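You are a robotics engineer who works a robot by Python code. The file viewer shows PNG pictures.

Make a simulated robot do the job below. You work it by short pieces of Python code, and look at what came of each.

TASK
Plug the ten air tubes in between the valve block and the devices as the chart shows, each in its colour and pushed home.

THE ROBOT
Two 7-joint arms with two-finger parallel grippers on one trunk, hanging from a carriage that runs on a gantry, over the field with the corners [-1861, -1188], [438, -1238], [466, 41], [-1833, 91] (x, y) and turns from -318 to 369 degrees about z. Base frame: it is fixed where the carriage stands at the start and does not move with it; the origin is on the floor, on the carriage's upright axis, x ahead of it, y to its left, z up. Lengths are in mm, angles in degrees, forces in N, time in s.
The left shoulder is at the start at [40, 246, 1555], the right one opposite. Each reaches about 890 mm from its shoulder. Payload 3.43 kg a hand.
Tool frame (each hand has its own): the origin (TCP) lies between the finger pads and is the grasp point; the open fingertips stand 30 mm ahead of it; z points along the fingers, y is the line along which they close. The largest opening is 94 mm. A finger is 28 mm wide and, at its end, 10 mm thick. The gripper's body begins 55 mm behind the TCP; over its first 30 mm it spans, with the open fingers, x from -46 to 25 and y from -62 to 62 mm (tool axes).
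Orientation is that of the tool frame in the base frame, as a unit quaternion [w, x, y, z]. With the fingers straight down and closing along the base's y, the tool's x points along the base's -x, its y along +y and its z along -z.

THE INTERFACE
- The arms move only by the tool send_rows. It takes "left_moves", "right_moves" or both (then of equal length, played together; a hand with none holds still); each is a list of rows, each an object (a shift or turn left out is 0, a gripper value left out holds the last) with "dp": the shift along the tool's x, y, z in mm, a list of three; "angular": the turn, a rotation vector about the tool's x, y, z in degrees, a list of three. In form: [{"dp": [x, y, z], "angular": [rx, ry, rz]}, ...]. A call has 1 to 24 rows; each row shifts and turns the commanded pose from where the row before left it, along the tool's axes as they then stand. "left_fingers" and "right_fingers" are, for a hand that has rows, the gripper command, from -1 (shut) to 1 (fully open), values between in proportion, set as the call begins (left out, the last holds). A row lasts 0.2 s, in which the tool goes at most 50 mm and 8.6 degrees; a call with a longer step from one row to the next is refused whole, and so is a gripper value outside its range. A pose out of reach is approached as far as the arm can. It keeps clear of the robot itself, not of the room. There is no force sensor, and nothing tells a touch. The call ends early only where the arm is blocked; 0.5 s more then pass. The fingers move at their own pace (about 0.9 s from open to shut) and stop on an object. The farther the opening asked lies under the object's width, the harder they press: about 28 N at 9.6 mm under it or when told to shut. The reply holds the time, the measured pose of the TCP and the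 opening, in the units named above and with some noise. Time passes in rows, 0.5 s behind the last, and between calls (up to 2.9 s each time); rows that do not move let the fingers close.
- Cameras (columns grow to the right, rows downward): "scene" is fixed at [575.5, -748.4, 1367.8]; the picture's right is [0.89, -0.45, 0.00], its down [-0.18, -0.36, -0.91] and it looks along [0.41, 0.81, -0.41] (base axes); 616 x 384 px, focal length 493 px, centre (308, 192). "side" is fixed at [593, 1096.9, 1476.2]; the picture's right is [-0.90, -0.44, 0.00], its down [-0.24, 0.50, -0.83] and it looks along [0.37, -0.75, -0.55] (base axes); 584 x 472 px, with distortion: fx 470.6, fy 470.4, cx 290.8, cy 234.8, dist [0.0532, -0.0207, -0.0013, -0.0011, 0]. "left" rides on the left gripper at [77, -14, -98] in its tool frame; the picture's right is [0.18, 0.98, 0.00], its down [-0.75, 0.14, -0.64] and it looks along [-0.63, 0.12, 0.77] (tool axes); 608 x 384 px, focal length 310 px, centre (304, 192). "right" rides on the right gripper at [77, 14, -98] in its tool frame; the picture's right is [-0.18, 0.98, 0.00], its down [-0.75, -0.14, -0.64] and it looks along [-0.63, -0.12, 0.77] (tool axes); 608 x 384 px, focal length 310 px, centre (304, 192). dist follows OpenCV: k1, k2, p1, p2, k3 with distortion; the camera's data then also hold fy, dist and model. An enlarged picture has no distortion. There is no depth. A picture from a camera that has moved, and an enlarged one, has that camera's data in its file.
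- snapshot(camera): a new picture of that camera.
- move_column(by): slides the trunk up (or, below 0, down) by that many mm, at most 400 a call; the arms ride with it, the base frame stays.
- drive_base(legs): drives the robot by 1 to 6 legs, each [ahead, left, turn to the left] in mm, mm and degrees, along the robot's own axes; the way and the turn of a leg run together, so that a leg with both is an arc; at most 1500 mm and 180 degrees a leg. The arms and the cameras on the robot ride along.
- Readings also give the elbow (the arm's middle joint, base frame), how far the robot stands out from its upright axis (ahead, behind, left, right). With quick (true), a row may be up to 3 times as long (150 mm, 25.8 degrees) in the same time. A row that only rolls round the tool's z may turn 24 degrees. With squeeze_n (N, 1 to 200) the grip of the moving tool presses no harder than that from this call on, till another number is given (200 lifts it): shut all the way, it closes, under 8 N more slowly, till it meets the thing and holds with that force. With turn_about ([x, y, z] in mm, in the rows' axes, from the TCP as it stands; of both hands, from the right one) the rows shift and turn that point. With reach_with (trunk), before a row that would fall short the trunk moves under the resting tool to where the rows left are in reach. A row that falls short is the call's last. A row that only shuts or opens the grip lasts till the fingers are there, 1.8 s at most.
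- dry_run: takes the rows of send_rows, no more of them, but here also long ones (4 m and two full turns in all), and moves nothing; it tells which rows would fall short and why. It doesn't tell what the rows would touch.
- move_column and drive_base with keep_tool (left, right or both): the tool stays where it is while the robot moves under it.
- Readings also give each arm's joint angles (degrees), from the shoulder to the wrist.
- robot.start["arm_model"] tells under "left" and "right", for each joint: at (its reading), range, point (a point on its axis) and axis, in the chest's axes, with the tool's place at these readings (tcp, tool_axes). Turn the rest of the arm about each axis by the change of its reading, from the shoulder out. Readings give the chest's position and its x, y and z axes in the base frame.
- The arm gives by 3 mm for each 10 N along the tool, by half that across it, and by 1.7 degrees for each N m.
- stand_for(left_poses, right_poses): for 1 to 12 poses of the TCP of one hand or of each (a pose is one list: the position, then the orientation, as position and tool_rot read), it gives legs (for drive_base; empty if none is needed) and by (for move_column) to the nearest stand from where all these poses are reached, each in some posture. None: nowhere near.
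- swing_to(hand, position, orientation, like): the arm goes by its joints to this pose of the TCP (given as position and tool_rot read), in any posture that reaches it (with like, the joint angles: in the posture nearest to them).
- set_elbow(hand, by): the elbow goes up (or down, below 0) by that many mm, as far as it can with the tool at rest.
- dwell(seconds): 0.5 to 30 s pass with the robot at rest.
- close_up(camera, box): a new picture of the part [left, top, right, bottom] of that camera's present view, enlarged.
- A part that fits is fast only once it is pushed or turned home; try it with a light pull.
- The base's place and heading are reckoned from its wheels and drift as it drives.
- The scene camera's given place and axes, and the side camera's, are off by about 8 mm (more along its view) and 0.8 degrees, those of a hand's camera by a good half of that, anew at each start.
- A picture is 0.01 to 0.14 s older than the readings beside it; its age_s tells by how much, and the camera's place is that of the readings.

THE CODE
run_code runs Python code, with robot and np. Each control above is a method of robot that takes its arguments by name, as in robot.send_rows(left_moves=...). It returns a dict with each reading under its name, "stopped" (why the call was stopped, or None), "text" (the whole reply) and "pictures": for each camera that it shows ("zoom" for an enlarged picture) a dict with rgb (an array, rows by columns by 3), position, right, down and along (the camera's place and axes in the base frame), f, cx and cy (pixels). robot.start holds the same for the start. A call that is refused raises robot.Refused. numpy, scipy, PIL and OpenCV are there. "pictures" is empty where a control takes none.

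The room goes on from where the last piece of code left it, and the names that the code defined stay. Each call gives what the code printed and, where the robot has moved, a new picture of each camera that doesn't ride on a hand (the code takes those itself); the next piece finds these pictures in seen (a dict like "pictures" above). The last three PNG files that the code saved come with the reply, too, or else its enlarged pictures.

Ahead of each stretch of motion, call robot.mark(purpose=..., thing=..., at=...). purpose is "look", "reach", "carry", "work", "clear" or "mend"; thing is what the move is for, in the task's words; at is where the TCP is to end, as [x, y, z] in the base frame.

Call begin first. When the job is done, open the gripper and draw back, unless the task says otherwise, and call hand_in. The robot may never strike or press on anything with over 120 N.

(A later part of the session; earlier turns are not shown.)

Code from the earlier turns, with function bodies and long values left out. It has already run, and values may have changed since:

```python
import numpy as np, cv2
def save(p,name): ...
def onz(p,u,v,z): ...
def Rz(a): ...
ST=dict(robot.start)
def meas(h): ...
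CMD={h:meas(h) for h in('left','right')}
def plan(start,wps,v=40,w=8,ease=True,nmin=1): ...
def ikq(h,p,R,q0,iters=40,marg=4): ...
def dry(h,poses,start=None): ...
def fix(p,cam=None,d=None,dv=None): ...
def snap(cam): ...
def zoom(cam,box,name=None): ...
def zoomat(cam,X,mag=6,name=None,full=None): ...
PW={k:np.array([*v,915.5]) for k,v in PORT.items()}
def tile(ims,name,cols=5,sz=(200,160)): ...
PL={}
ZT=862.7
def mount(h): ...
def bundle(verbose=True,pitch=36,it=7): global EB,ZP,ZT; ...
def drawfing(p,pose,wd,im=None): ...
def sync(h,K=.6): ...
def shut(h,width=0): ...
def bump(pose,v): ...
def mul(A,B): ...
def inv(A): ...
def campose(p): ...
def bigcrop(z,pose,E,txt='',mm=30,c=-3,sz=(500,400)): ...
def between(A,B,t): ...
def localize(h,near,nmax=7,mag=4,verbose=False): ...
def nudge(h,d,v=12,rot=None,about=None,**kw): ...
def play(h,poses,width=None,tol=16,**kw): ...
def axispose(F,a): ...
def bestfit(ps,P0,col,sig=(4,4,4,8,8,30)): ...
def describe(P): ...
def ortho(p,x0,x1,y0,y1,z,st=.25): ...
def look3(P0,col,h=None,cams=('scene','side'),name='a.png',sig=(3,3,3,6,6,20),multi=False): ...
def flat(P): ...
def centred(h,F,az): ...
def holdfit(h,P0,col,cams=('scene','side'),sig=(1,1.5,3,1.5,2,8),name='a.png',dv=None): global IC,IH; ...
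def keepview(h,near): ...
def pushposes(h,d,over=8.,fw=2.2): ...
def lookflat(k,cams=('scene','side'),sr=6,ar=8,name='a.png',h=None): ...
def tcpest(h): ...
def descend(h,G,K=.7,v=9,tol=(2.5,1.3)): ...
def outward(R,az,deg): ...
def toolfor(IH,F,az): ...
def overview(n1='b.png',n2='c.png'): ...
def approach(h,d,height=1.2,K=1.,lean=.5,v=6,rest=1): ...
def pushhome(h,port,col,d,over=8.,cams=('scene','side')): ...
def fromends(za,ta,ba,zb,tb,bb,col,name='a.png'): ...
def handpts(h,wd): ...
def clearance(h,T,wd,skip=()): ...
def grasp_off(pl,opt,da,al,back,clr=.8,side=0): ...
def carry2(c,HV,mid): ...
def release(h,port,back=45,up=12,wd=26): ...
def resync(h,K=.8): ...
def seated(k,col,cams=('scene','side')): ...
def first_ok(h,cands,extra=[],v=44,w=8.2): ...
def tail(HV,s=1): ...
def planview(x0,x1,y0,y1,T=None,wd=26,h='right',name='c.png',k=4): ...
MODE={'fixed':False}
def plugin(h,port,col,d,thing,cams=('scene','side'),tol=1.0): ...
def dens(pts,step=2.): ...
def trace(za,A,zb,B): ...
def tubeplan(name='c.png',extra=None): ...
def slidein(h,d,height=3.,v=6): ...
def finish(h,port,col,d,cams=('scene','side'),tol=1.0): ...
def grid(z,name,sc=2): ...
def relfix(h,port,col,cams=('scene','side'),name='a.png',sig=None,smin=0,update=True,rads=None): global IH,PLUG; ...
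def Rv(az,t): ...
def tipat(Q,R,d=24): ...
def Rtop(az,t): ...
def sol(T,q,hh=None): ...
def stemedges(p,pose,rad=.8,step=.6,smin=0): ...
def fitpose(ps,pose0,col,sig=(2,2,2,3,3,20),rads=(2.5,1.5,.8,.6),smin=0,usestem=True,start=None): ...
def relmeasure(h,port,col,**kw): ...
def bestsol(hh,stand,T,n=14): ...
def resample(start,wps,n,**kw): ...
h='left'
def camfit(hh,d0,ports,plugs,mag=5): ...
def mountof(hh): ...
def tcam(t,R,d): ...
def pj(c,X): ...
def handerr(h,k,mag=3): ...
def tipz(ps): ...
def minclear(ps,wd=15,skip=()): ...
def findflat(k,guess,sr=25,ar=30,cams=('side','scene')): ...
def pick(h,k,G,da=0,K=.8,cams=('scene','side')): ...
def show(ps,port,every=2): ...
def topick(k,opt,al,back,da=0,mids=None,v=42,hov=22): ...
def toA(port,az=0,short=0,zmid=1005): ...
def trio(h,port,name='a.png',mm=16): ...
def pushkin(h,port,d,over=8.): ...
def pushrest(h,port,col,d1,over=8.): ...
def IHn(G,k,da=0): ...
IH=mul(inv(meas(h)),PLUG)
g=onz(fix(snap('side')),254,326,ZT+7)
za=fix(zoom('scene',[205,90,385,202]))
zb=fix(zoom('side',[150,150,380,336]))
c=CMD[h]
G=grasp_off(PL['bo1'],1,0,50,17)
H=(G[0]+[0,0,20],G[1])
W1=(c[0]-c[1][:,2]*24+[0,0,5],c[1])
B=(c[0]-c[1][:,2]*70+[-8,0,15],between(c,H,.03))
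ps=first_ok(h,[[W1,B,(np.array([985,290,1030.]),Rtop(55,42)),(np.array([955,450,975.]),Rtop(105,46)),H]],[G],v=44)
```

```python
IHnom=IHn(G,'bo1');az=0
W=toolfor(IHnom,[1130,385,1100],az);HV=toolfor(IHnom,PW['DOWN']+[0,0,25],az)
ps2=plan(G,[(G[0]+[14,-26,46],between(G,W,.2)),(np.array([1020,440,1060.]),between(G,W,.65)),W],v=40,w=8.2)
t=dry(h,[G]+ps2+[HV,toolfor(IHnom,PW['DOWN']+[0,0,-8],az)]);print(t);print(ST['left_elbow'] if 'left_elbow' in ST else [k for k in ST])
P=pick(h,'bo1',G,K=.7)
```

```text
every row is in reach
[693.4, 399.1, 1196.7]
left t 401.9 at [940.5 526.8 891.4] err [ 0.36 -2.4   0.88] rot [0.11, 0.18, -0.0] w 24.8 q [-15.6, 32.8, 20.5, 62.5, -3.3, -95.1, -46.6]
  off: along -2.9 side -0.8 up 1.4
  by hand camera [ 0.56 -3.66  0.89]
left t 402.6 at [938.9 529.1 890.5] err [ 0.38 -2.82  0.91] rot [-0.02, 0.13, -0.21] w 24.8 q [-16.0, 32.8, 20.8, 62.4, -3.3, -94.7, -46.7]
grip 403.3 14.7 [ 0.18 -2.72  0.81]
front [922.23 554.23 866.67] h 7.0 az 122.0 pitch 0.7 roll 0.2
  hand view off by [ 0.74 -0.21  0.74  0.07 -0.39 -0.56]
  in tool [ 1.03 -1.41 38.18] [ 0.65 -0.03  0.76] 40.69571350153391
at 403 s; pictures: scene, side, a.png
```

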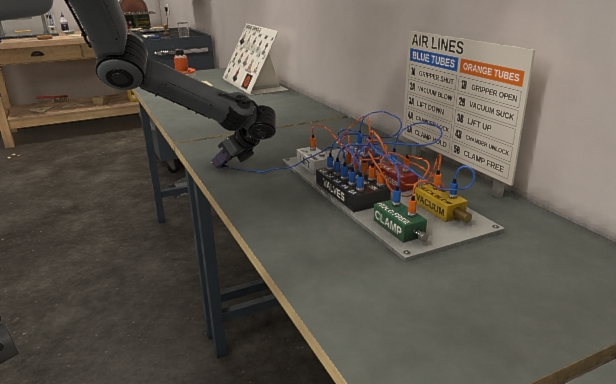

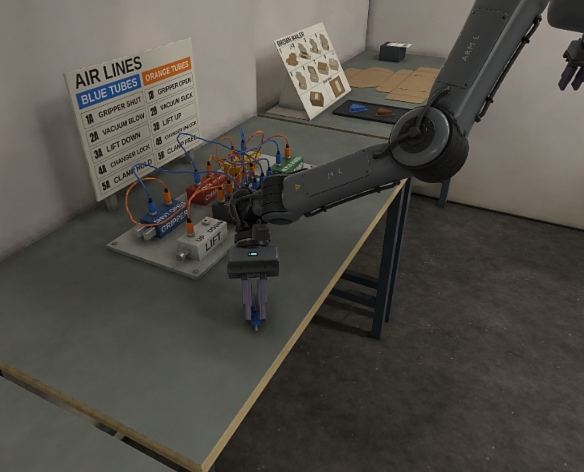

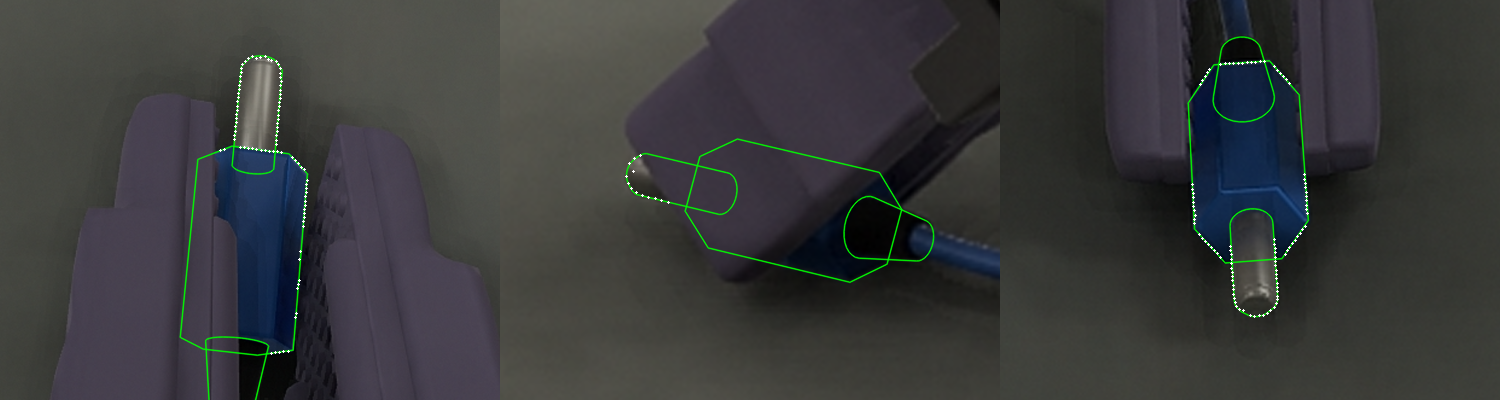

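```python
resync(h,.5);c=CMD[h];az=0
W=toolfor(IH,[1140,375,1085],az);HV=toolfor(IH,PW['DOWN']+[0,0,25],az)
cands=[[(c[0]+[14,-26,46],between(c,W,.2)),(np.array([1020,440,1060.]),between(c,W,.65)),W]]
ps=first_ok(h,cands,[HV,toolfor(IH,PW['DOWN']+[0,0,-8],az)],v=40)
show(ps,'3A',1)
if ps:
    robot.mark(purpose='carry',thing='last blue tube plug to LIFT DOWN',at=HV[0].round(1).tolist())
    play(h,ps)
    za=fix(zoom('scene',[260,60,440,190]));zb=fix(zoom('side',[140,100,320,260]));grid(za,'a.png');grid(zb,'b.png')
```

```text
0 14 every row is in reach
[916. 561. 874.] 386 | [923. 548. 887.] 369 | [931. 534. 901.] 352 | [941. 520. 917.] 336 | [954. 506. 936.] 321 | [969. 492. 956.] 307 | [985. 477. 977.] 296 | [1003.  462.  995.] 286 | [1023.  447. 1011.] 277 | [1045.  431. 1025.] 269 | [1070.  415. 1039.] 262 | [1097.  398. 1052.] 256 | [1127.  381. 1064.] 252 | [1140.  374. 1069.] 251 | (47.0, 0, 'finger- 47 table')
left t 406.6 at [1118.2  374.6 1116. ] err [ 2.32 -0.81  1.38] rot [-0.02, -0.16, 0.05] w 14.6 q [31.3, -5.4, 78.4, 109.1, 12.6, -80.5, -62.5]
at 407 s; pictures: scene, side, a.png, b.png
```

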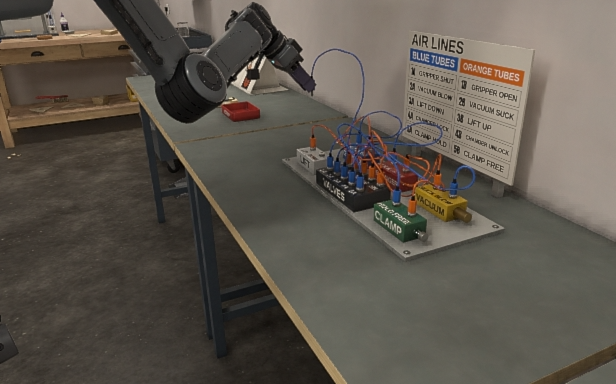

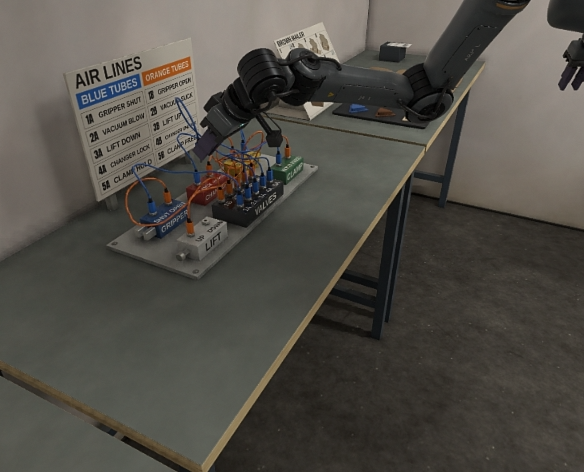

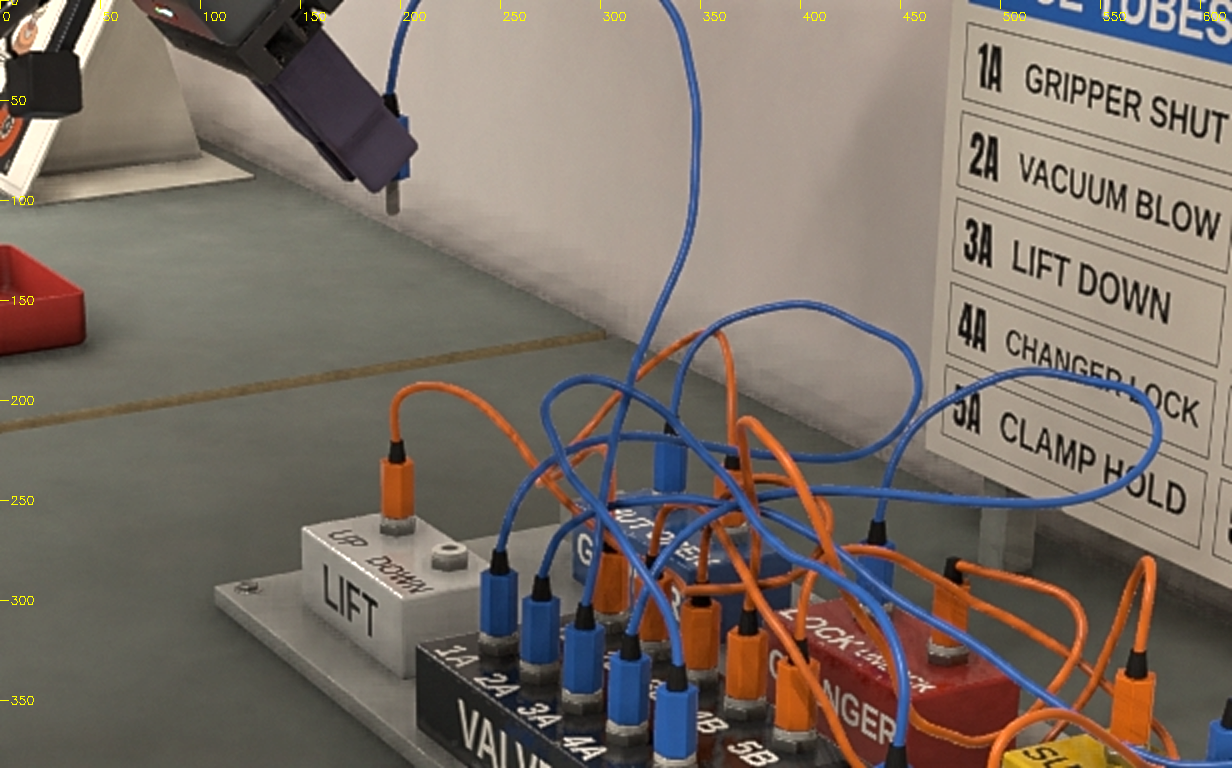

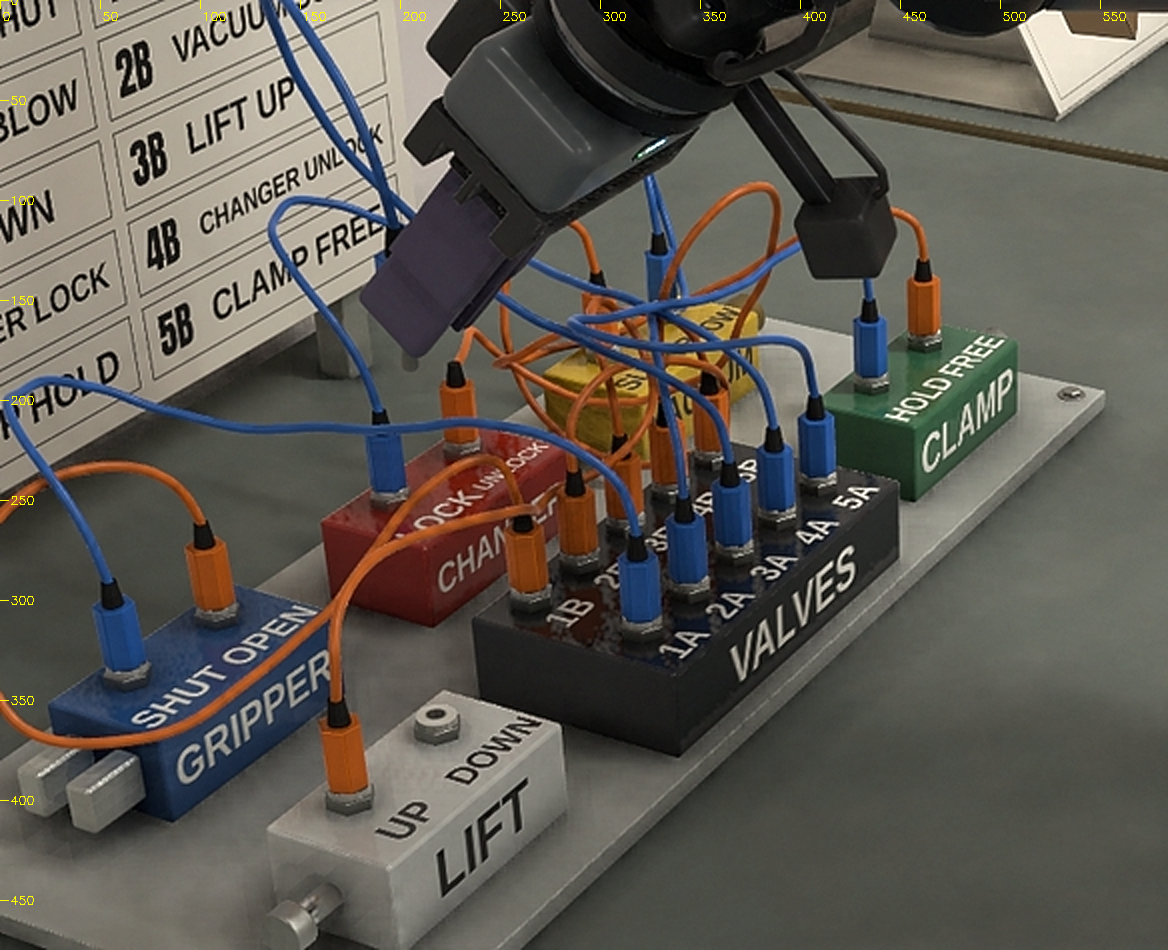

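```python
print(ST['left_elbow'],ST['chest position'])
Rc=np.array([ST[k] for k in ST if k.startswith('chest') and 'axis' in k or k.startswith('chest ') and k!='chest position']);print([k for k in ST if 'chest' in k])
q0=np.array(ST['left_joint angles']);Rc=Rz(-36.5);cc=np.array(ST['chest position'])
for T in (CMD[h],HV,toolfor(IH,PW['DOWN']+[0,0,-8],0)):
    q0,e,P=ikq(h,Rc.T@(T[0]-cc),Rc.T@T[1],q0);print(q0.round(),round(e,1),(P@Rc.T+cc).round()[[3,4,5]].tolist())
```

```text
[771.9, 102.2, 1187.0] [446.9, 33.2, 1470.5]
['chest position', 'chest axes']
[ 31.  -5.  79. 109.  13. -81. -63.] 0.0 [[771.0, 100.0, 1182.0], [956.0, 307.0, 1244.0], [992.0, 375.0, 1259.0]]
[ 40.  -5.  99.  88.   3. -60. -74.] 0.0 [[802.0, 80.0, 1209.0], [972.0, 295.0, 1133.0], [1012.0, 360.0, 1117.0]]
[ 40.  -3. 102.  82.  -1. -56. -74.] 0.0 [[804.0, 90.0, 1206.0], [970.0, 298.0, 1105.0], [1012.0, 360.0, 1084.0]]
at 407 s; pictures: none, as the robot has not moved
```

```python
resync(h,.6)
M=toolfor(IH,[1147,361,972],0)
ps=first_ok(h,[[M,HV]],[toolfor(IH,PW['DOWN']+[0,0,-8],0)],v=26);print(minclear(ps))
play(h,ps+[ps[-1]])
MODE['nohand']=False
d=relmeasure(h,'DOWN','b');print(d)
trio(h,'DOWN','b.png')
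```

```text
0 7 every row is in reach
(31.0, 6, 'tip+ 31 UP')
left t 408.5 at [1137.5  361.1  970.9] err [ 1.09  1.16 -1.7 ] rot [-0.02, -0.16, 0.05] w 14.6 q [37.2, -5.5, 95.7, 87.8, -1.4, -59.5, -66.4]
  ports ['DOWN'] dv [ 0.3  -0.26 -0.09] rms 0.01
  hand [1.97 0.2  7.12] fixed [0.47 0.09 7.89] all [0.63 0.03 7.69] shift [ 1.33  0.09 -0.74 -0.16  0.31  0.06] [40, 45, 27] lean [ 0.31 -0.94]
[0.63 0.03 7.69]
at 409 s; pictures: scene, side, a.png, b.png
```

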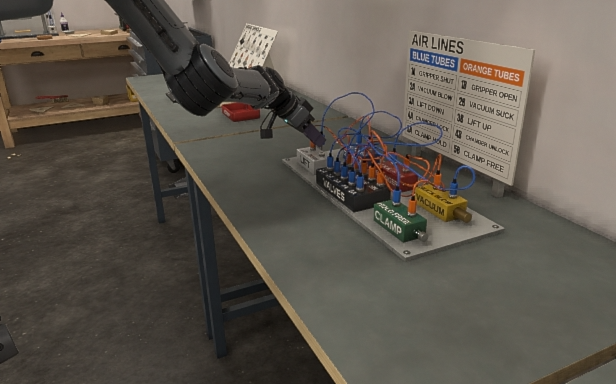

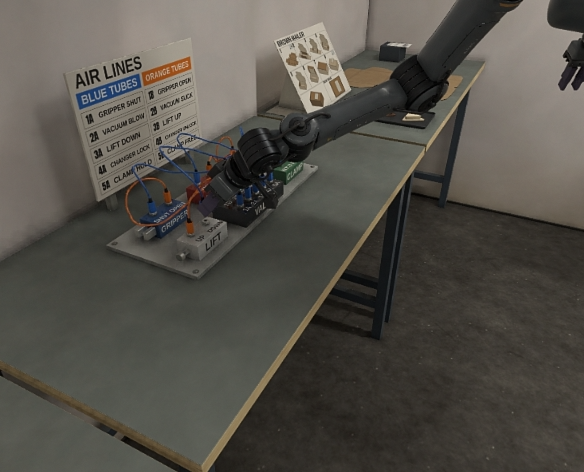

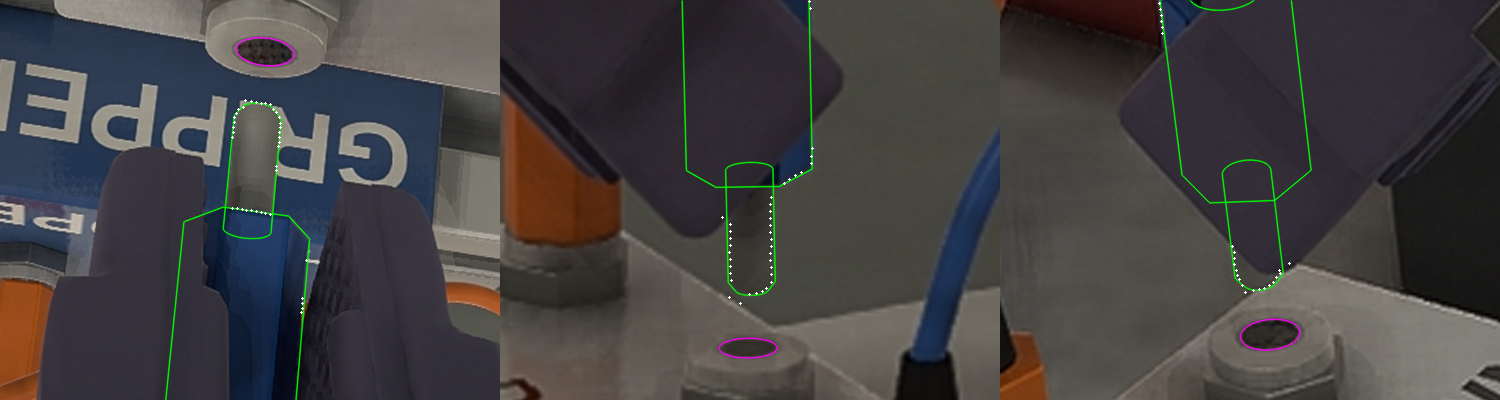

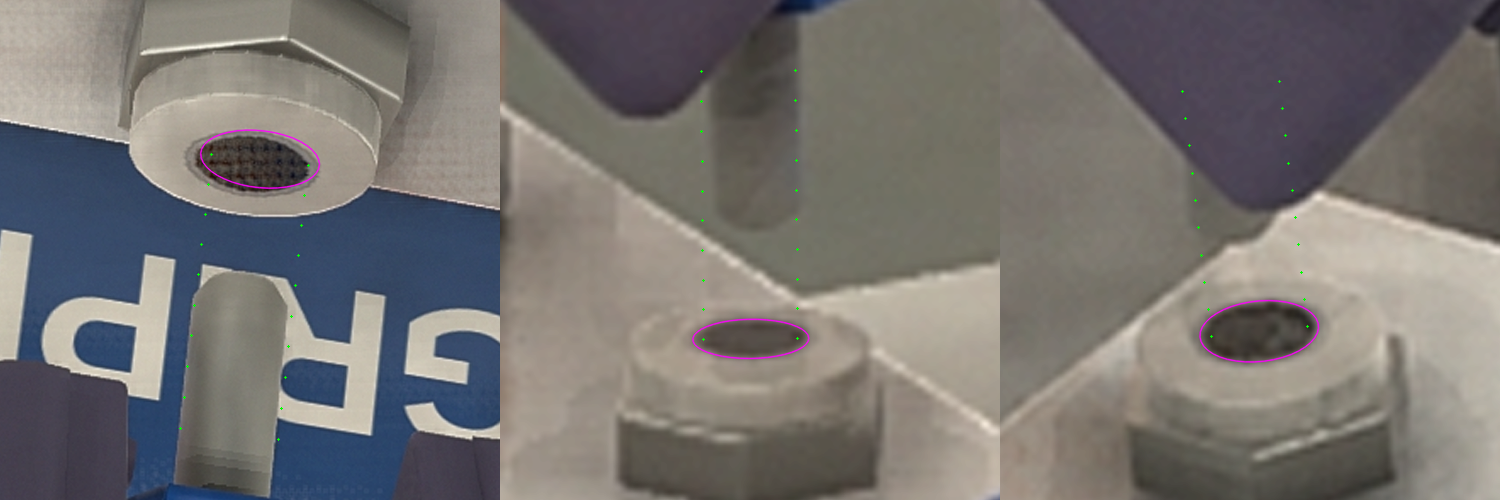

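```python
IH=mul(inv(meas(h)),PLUG)
d=plugin(h,'DOWN','b',d,'blue tube plug into LIFT DOWN',tol=1.2);print(d)
trio(h,'DOWN','b.png')
```

```text
left t 409.5 at [1137.9  358.   966.8] err [ 1.84 -1.54 -0.38] rot [-0.31, 0.2, -0.12] w 14.6 q [36.7, -5.6, 95.4, 87.2, -0.9, -59.0, -66.5]
  hand [ 0.77 -2.55  2.09] fixed [-0.95 -0.69  2.68] all [-0.95 -1.27  2.76] shift [ 1.6   1.44 -0.59  0.32  0.1  -0.07] [37, 48, 25] lean [-0.23 -1.05]
left t 410.2 at [1136.3  360.7  964.6] err [-0.66 -0.05 -1.02] rot [-0.31, 0.2, -0.12] w 14.6 q [36.6, -5.3, 95.5, 86.9, -1.0, -58.8, -66.4]
  hand [-1.39 -0.49  2.78] fixed [-0.44  0.49  1.84] all [-0.74 -0.4   2.45] shift [-1.05 -1.32  0.44  0.14  0.13 -0.1 ] [48, 45, 22] lean [-0.29 -1.11]
left t 411.2 at [1137.   359.7  956.6] err [-0.63 -1.41  0.43] rot [-0.41, 0.05, -0.16] w 14.6 q [37.3, -4.8, 97.0, 85.5, -1.4, -58.1, -67.7]
  entered: asked 9.4 went 7.6
  hand [-0.94 -1.21 -5.  ] all [-0.32 -1.04 -5.33] shift [-0.72  0.09  0.28  0.37  0.15 -0.04] [22, 15, 10] lean [-0.43 -1.71]
left t 412.5 at [1137.3  360.3  947.7] err [-0.33 -0.81 10.19] rot [-0.12, -1.19, -0.31] w 14.7 q [37.4, -4.5, 99.4, 83.5, -5.0, -55.9, -67.3]
  hand [  0.36  -2.35 -16.5 ] all [  0.06  -2.37 -16.4 ] shift [ 0.   -0.32 -0.3  -0.26  0.06 -0.  ] [30, 14, 0] lean [ 0.84 -0.81]
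left t 413.1 at [1137.7  359.9  948.2] err [ 0.07 -1.21  0.49] rot [-0.17, -0.32, 0.17] w 14.6 q [36.9, -4.7, 97.7, 83.7, -2.6, -56.0, -67.2]
  hand [  0.51  -1.68 -16.19] all [  0.42  -1.73 -16.19] shift [-0.22 -0.23 -0.19  0.13  0.06  0.08] [32, 15, 7] lean [-0.09 -1.15]
HOME DOWN
[  0.42  -1.73 -16.19]
at 413 s; pictures: scene, side, a.png, b.png
```

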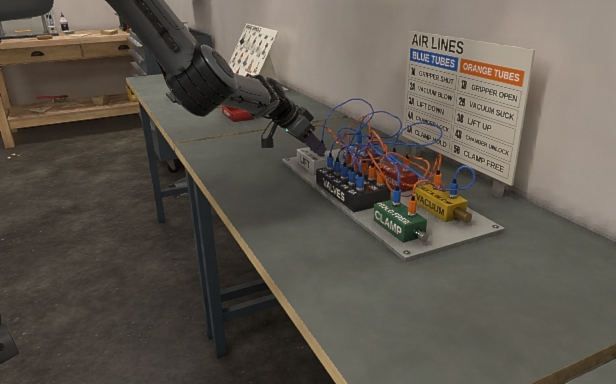

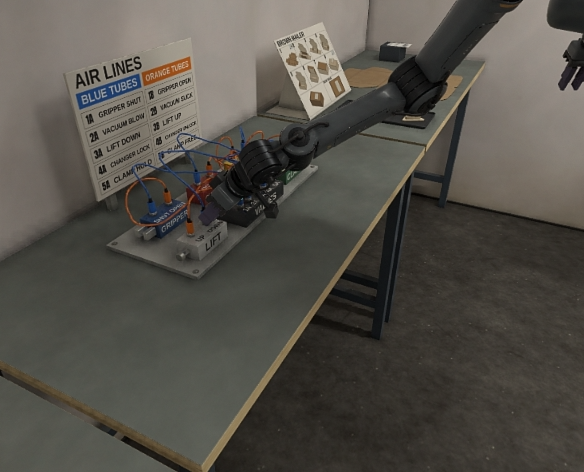

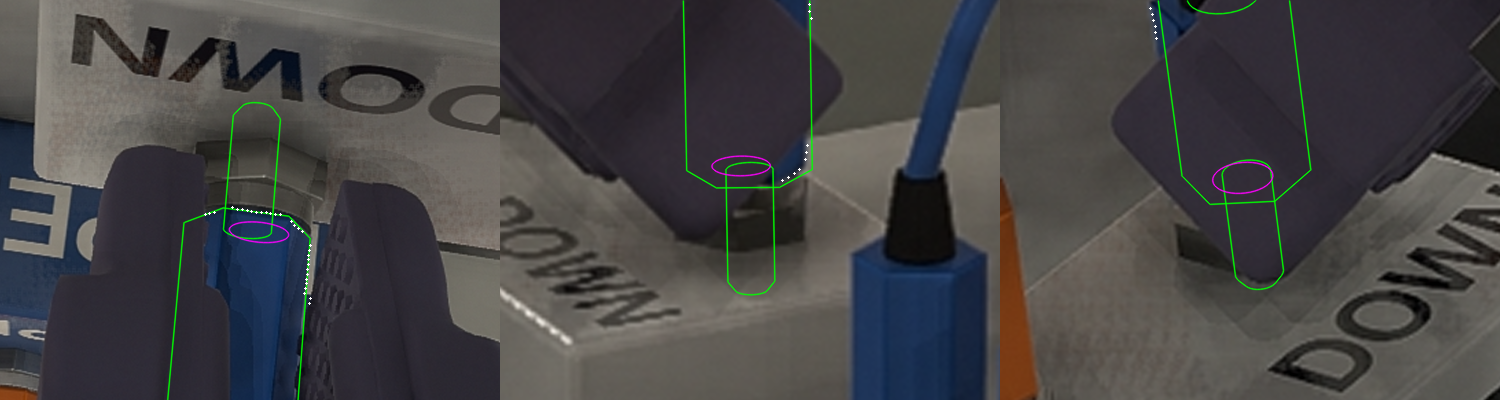

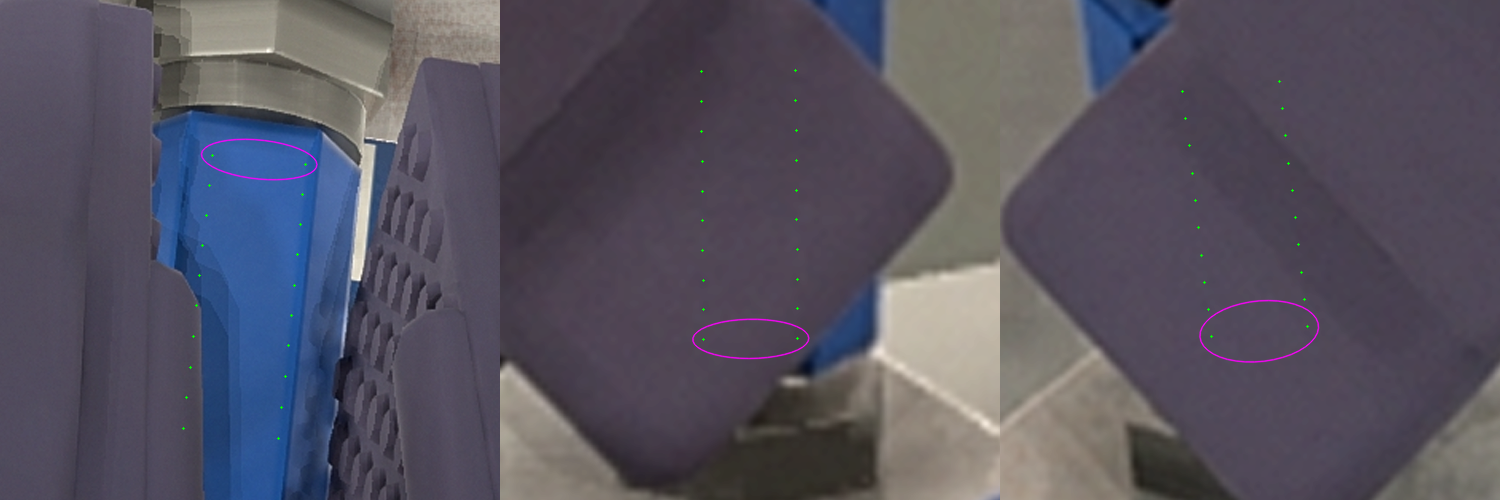

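```python
c=CMD[h]
W1=(c[0]-c[1][:,2]*26+[0,0,3],c[1]);B=(c[0]-c[1][:,2]*75+[-10,0,12],c[1])
ends=[(np.array([880,310,1110.]),Rv(0,15)),(np.array([900,320,1100.]),Rv(0,25)),(np.array([950,350,1100.]),Rv(0,35))]
psR=first_ok(h,[[W1,B,E] for E in ends],v=40)
print(minclear(psR[1:],25,skip=('DOWN',)),psR[-1][0])
q0=np.array(ST['left_joint angles'])
for T in psR[::2]+[psR[-1]]:
    q0,e,P=ikq(h,Rc.T@(T[0]-cc),Rc.T@T[1],q0);print(q0.round(),round(e,1),(P@Rc.T+cc).round()[[3,5]].tolist())
```

```text
0 9 every row is in reach
(52.0, 0, 'tip+ 52 UP') [ 880.  310. 1110.]
[ 37.  -7.  98.  90.  -2. -60. -67.] 0.0 [[783.0, 81.0, 1197.0], [999.0, 360.0, 1113.0]]
[ 36. -13.  96. 107.  -1. -72. -67.] 0.1 [[757.0, 52.0, 1197.0], [948.0, 359.0, 1173.0]]
[ 17. -17.  76. 122.  15. -87. -58.] 0.0 [[669.0, 91.0, 1154.0], [908.0, 349.0, 1232.0]]
[  -2.  -17.   62.  134.   18. -100.  -45.] 0.0 [[586.0, 147.0, 1138.0], [865.0, 329.0, 1275.0]]
[  -9.  -19.   59.  140.   14. -107.  -37.] 7.4 [[548.0, 159.0, 1143.0], [838.0, 315.0, 1290.0]]
[  -9.  -19.   59.  140.   14. -107.  -37.] 7.4 [[548.0, 159.0, 1143.0], [838.0, 315.0, 1290.0]]
at 413 s; pictures: scene, side
```

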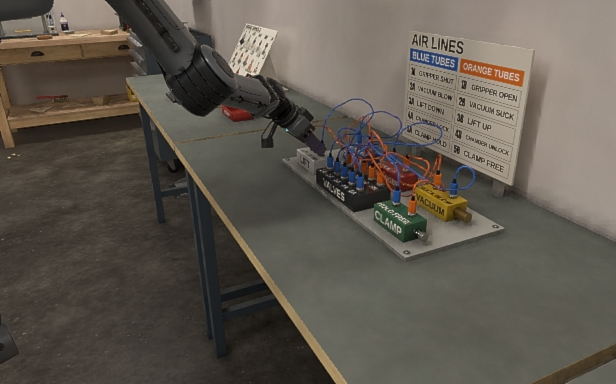

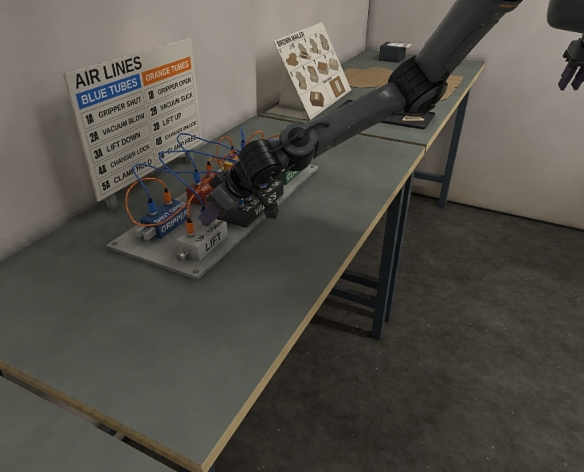

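```python
E=(np.array([895,350,1040.]),Rv(0,26))
psR=first_ok(h,[[W1,B,E]],v=40)
q0=np.array(ST['left_joint angles'])
for T in psR[::2]+[psR[-1]]:
    q0,e,P=ikq(h,Rc.T@(T[0]-cc),Rc.T@T[1],q0)
print(q0.round(),round(e,1),(P@Rc.T+cc).round()[[3,5]].tolist(),minclear(psR[1:],25,skip=('DOWN',)))
robot.mark(purpose='clear',thing='plug in LIFT DOWN',at=E[0].tolist());shut(h,26)
play(h,psR[:3]);play(h,psR[3:],width=60)
overview()
```

```text
0 8 every row is in reach
[   7.  -19.   69.  128.   74.  -92. -109.] 0.0 [[616.0, 111.0, 1144.0], [812.0, 350.0, 1211.0]] (51.0, 0, 'tip+ 51 UP')
grip 414.1 25.4 [-0.43 -0.71  0.19]
left t 415.2 at [1067.9  359.  1020.9] err [ 0.68 -1.46  0.74] rot [0.04, -0.39, 0.42] w 25.4 q [37.9, -13.9, 98.3, 107.2, -2.9, -70.4, -66.8]
left t 418.6 at [ 896.9  349.1 1043.4] err [ 1.9 -0.9  3.4] rot [-0.05, -0.13, 0.22] w 59.7 q [-42.4, 6.9, 56.3, 128.4, -68.9, -49.6, 74.1]
at 419 s; pictures: scene, side, b.png, c.png
```

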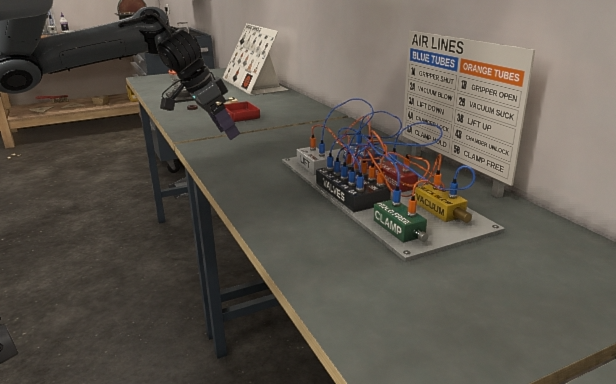

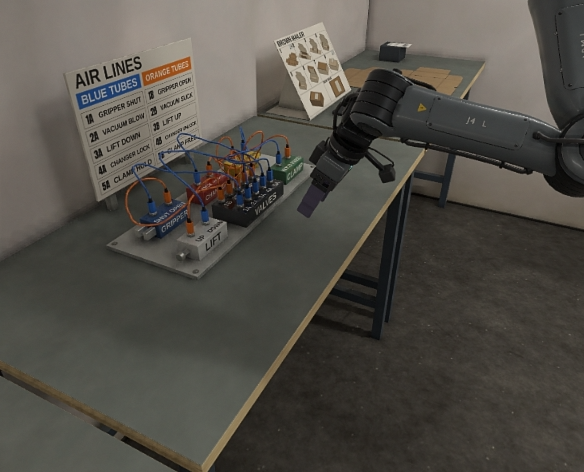

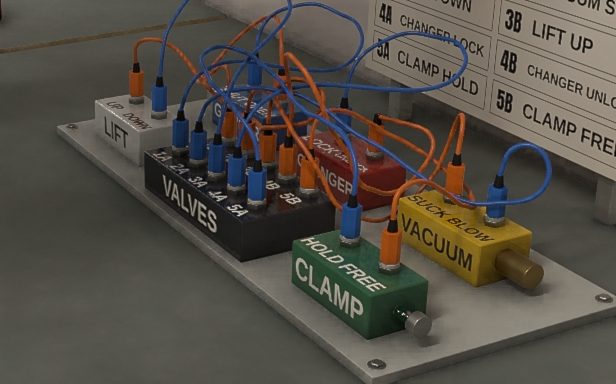

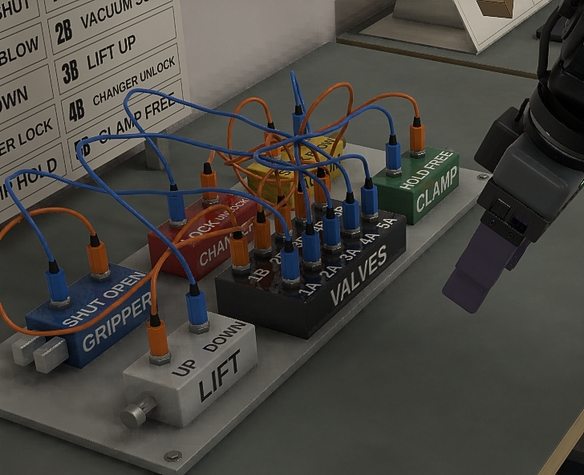

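```python
blue=['1A','SHUT','2A','BLOW','3A','DOWN','4A','LOCK','5A','HOLD'];orange=['1B','OPEN','2B','SUCK','3B','UP','4B','UNLOCK','5B','FREE']
for names,col,fn in((blue,'b','a.png'),(orange,'o','b.png')):
    ims=[seated(k,col) for k in names]
    tile([i[0] for i in ims[::2]]+[i[1] for i in ims[::2]]+[i[0] for i in ims[1::2]]+[i[1] for i in ims[1::2]],fn,5,(280,280))
zoom('scene',[395,20,545,190],'c.png')
```

```text
1A face above collar -0.13 (sd 0.13) xy [-0.    0.08] lean [-0.75  0.38]
SHUT face above collar 0.06 (sd 0.15) xy [0.12 0.03] lean [-1.13 -0.52]
2A face above collar -0.03 (sd 0.13) xy [0.06 0.01] lean [-1.09  0.47]
BLOW face above collar -0.17 (sd 0.16) xy [ 0.21 -0.01] lean [-0.77  0.19]
3A face above collar -0.12 (sd 0.12) xy [ 0.15 -0.04] lean [-0.68  0.3 ]
DOWN face above collar -0.08 (sd 0.13) xy [ 0.27 -0.02] lean [-1.19 -0.26]
4A face above collar -0.04 (sd 0.12) xy [ 0.11 -0.09] lean [-0.57  0.38]
LOCK face above collar -0.06 (sd 0.16) xy [0.06 0.11] lean [-0.36 -0.42]
5A face above collar -0.06 (sd 0.12) xy [-0.11  0.19] lean [-0.27 -0.33]
HOLD face above collar 0.10 (sd 0.13) xy [-0.05 -0.15] lean [-0.91  0.42]
1B face above collar 0.00 (sd 0.14) xy [0.06 0.27] lean [-0.55 -0.73]
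OPEN face above collar -0.04 (sd 0.14) xy [0.17 0.18] lean [-1.22 -0.22]
2B face above collar -0.03 (sd 0.14) xy [-0.25  0.11] lean [ 0.74 -0.56]
SUCK face above collar -0.20 (sd 0.19) xy [0.24 0.25] lean [-0.73 -0.37]
3B face above collar 0.01 (sd 0.14) xy [ 0.06 -0.2 ] lean [-0.77  0.01]
UP face above collar -0.05 (sd 0.12) xy [ 0.03 -0.1 ] lean [-0.58  0.13]
4B face above collar -0.03 (sd 0.13) xy [ 0.17 -0.17] lean [-0.13 -0.18]
UNLOCK face above collar -0.04 (sd 0.14) xy [ 0.01 -0.07] lean [-0.09 -0.22]
5B face above collar 0.19 (sd 0.13) xy [-0.03 -0.08] lean [-0.02 -0.22]
FREE face above collar 0.11 (sd 0.11) xy [0.14 0.04] lean [-0.85  0.06]
at 419 s; pictures: a.png, b.png, c.png
```

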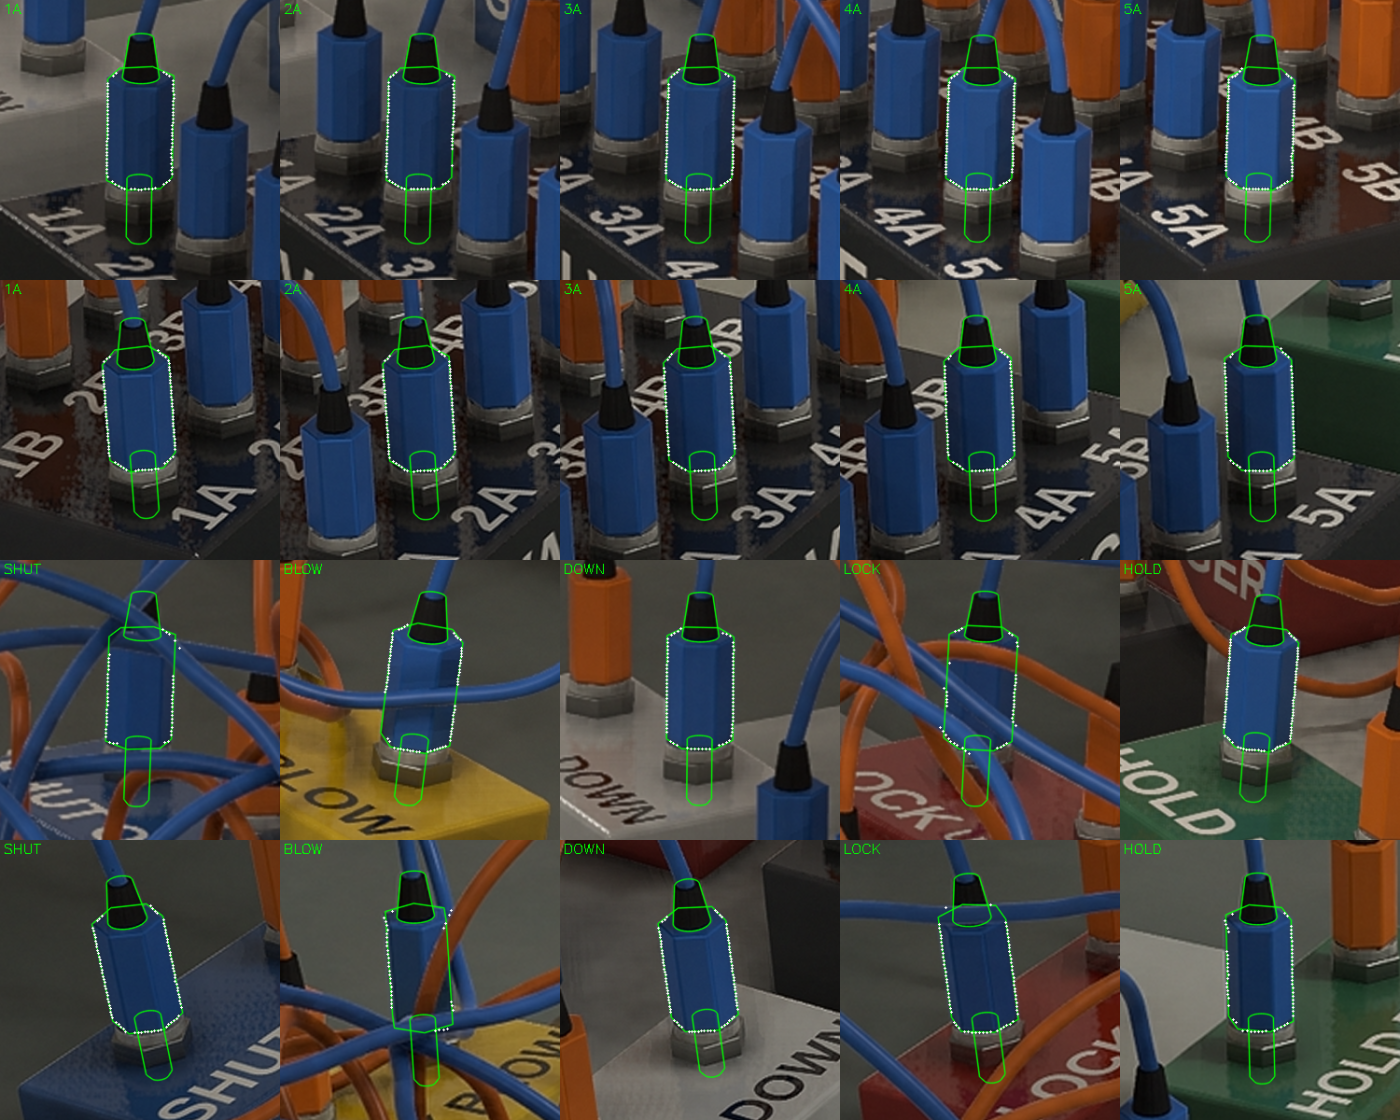

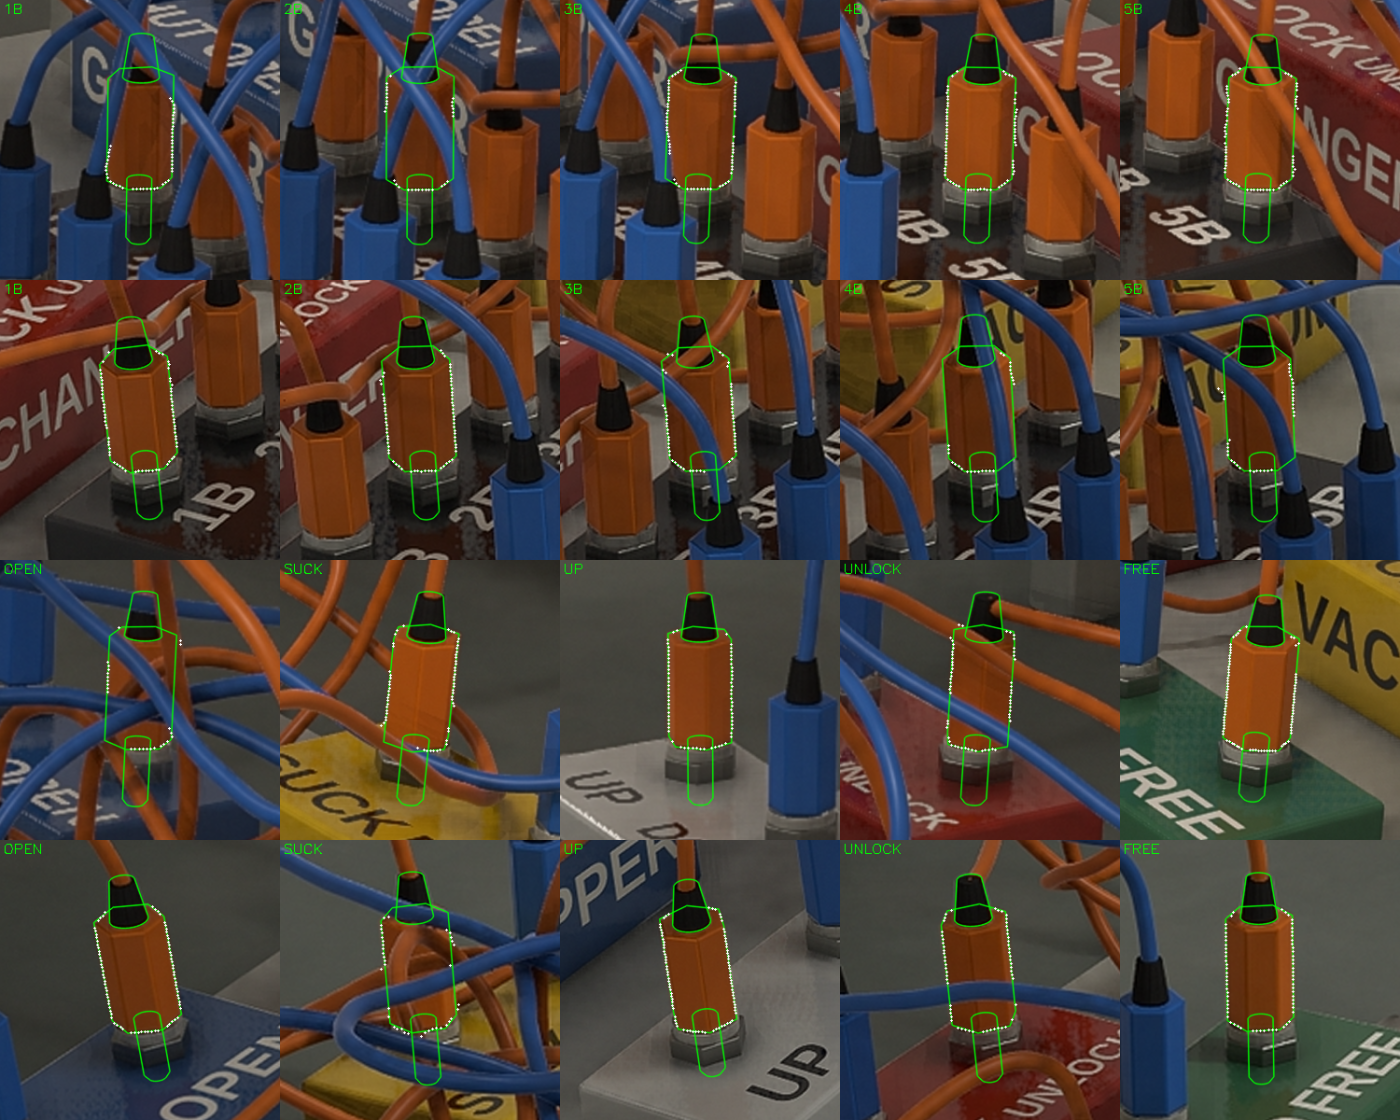

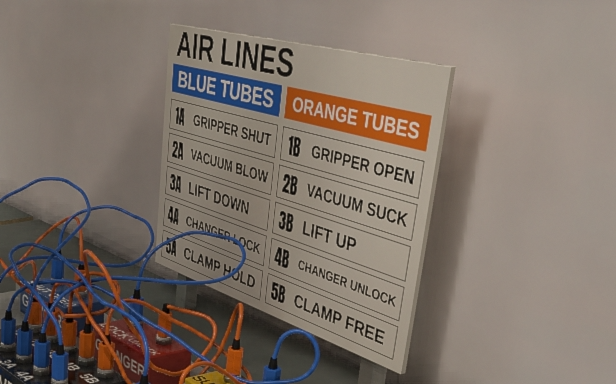

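```python
ims=[]
for cname in ('scene','side'):
    z=zoomat(cname,PW['UNLOCK']+[0,-10,32],6);ims.append(np.clip(z['rgb']*1.5,0,255).astype(np.uint8))
tile(ims,'a.png',2,(760,540))
print(ST['left_width'],ST['right_width'],ST['right_position'])
```

```text
59.7 26.6 [479.3, -484.6, 1104.6]
at 419 s; pictures: a.png
```

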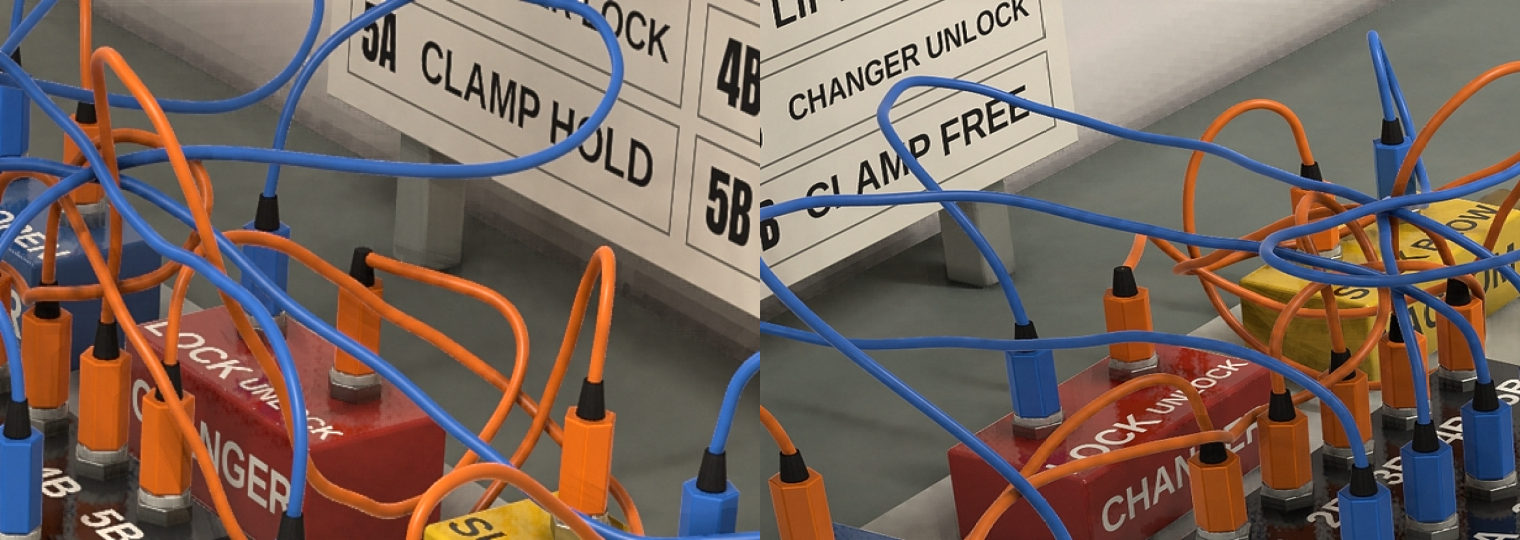

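Request:
hand_in()

```text
Handed in.
```

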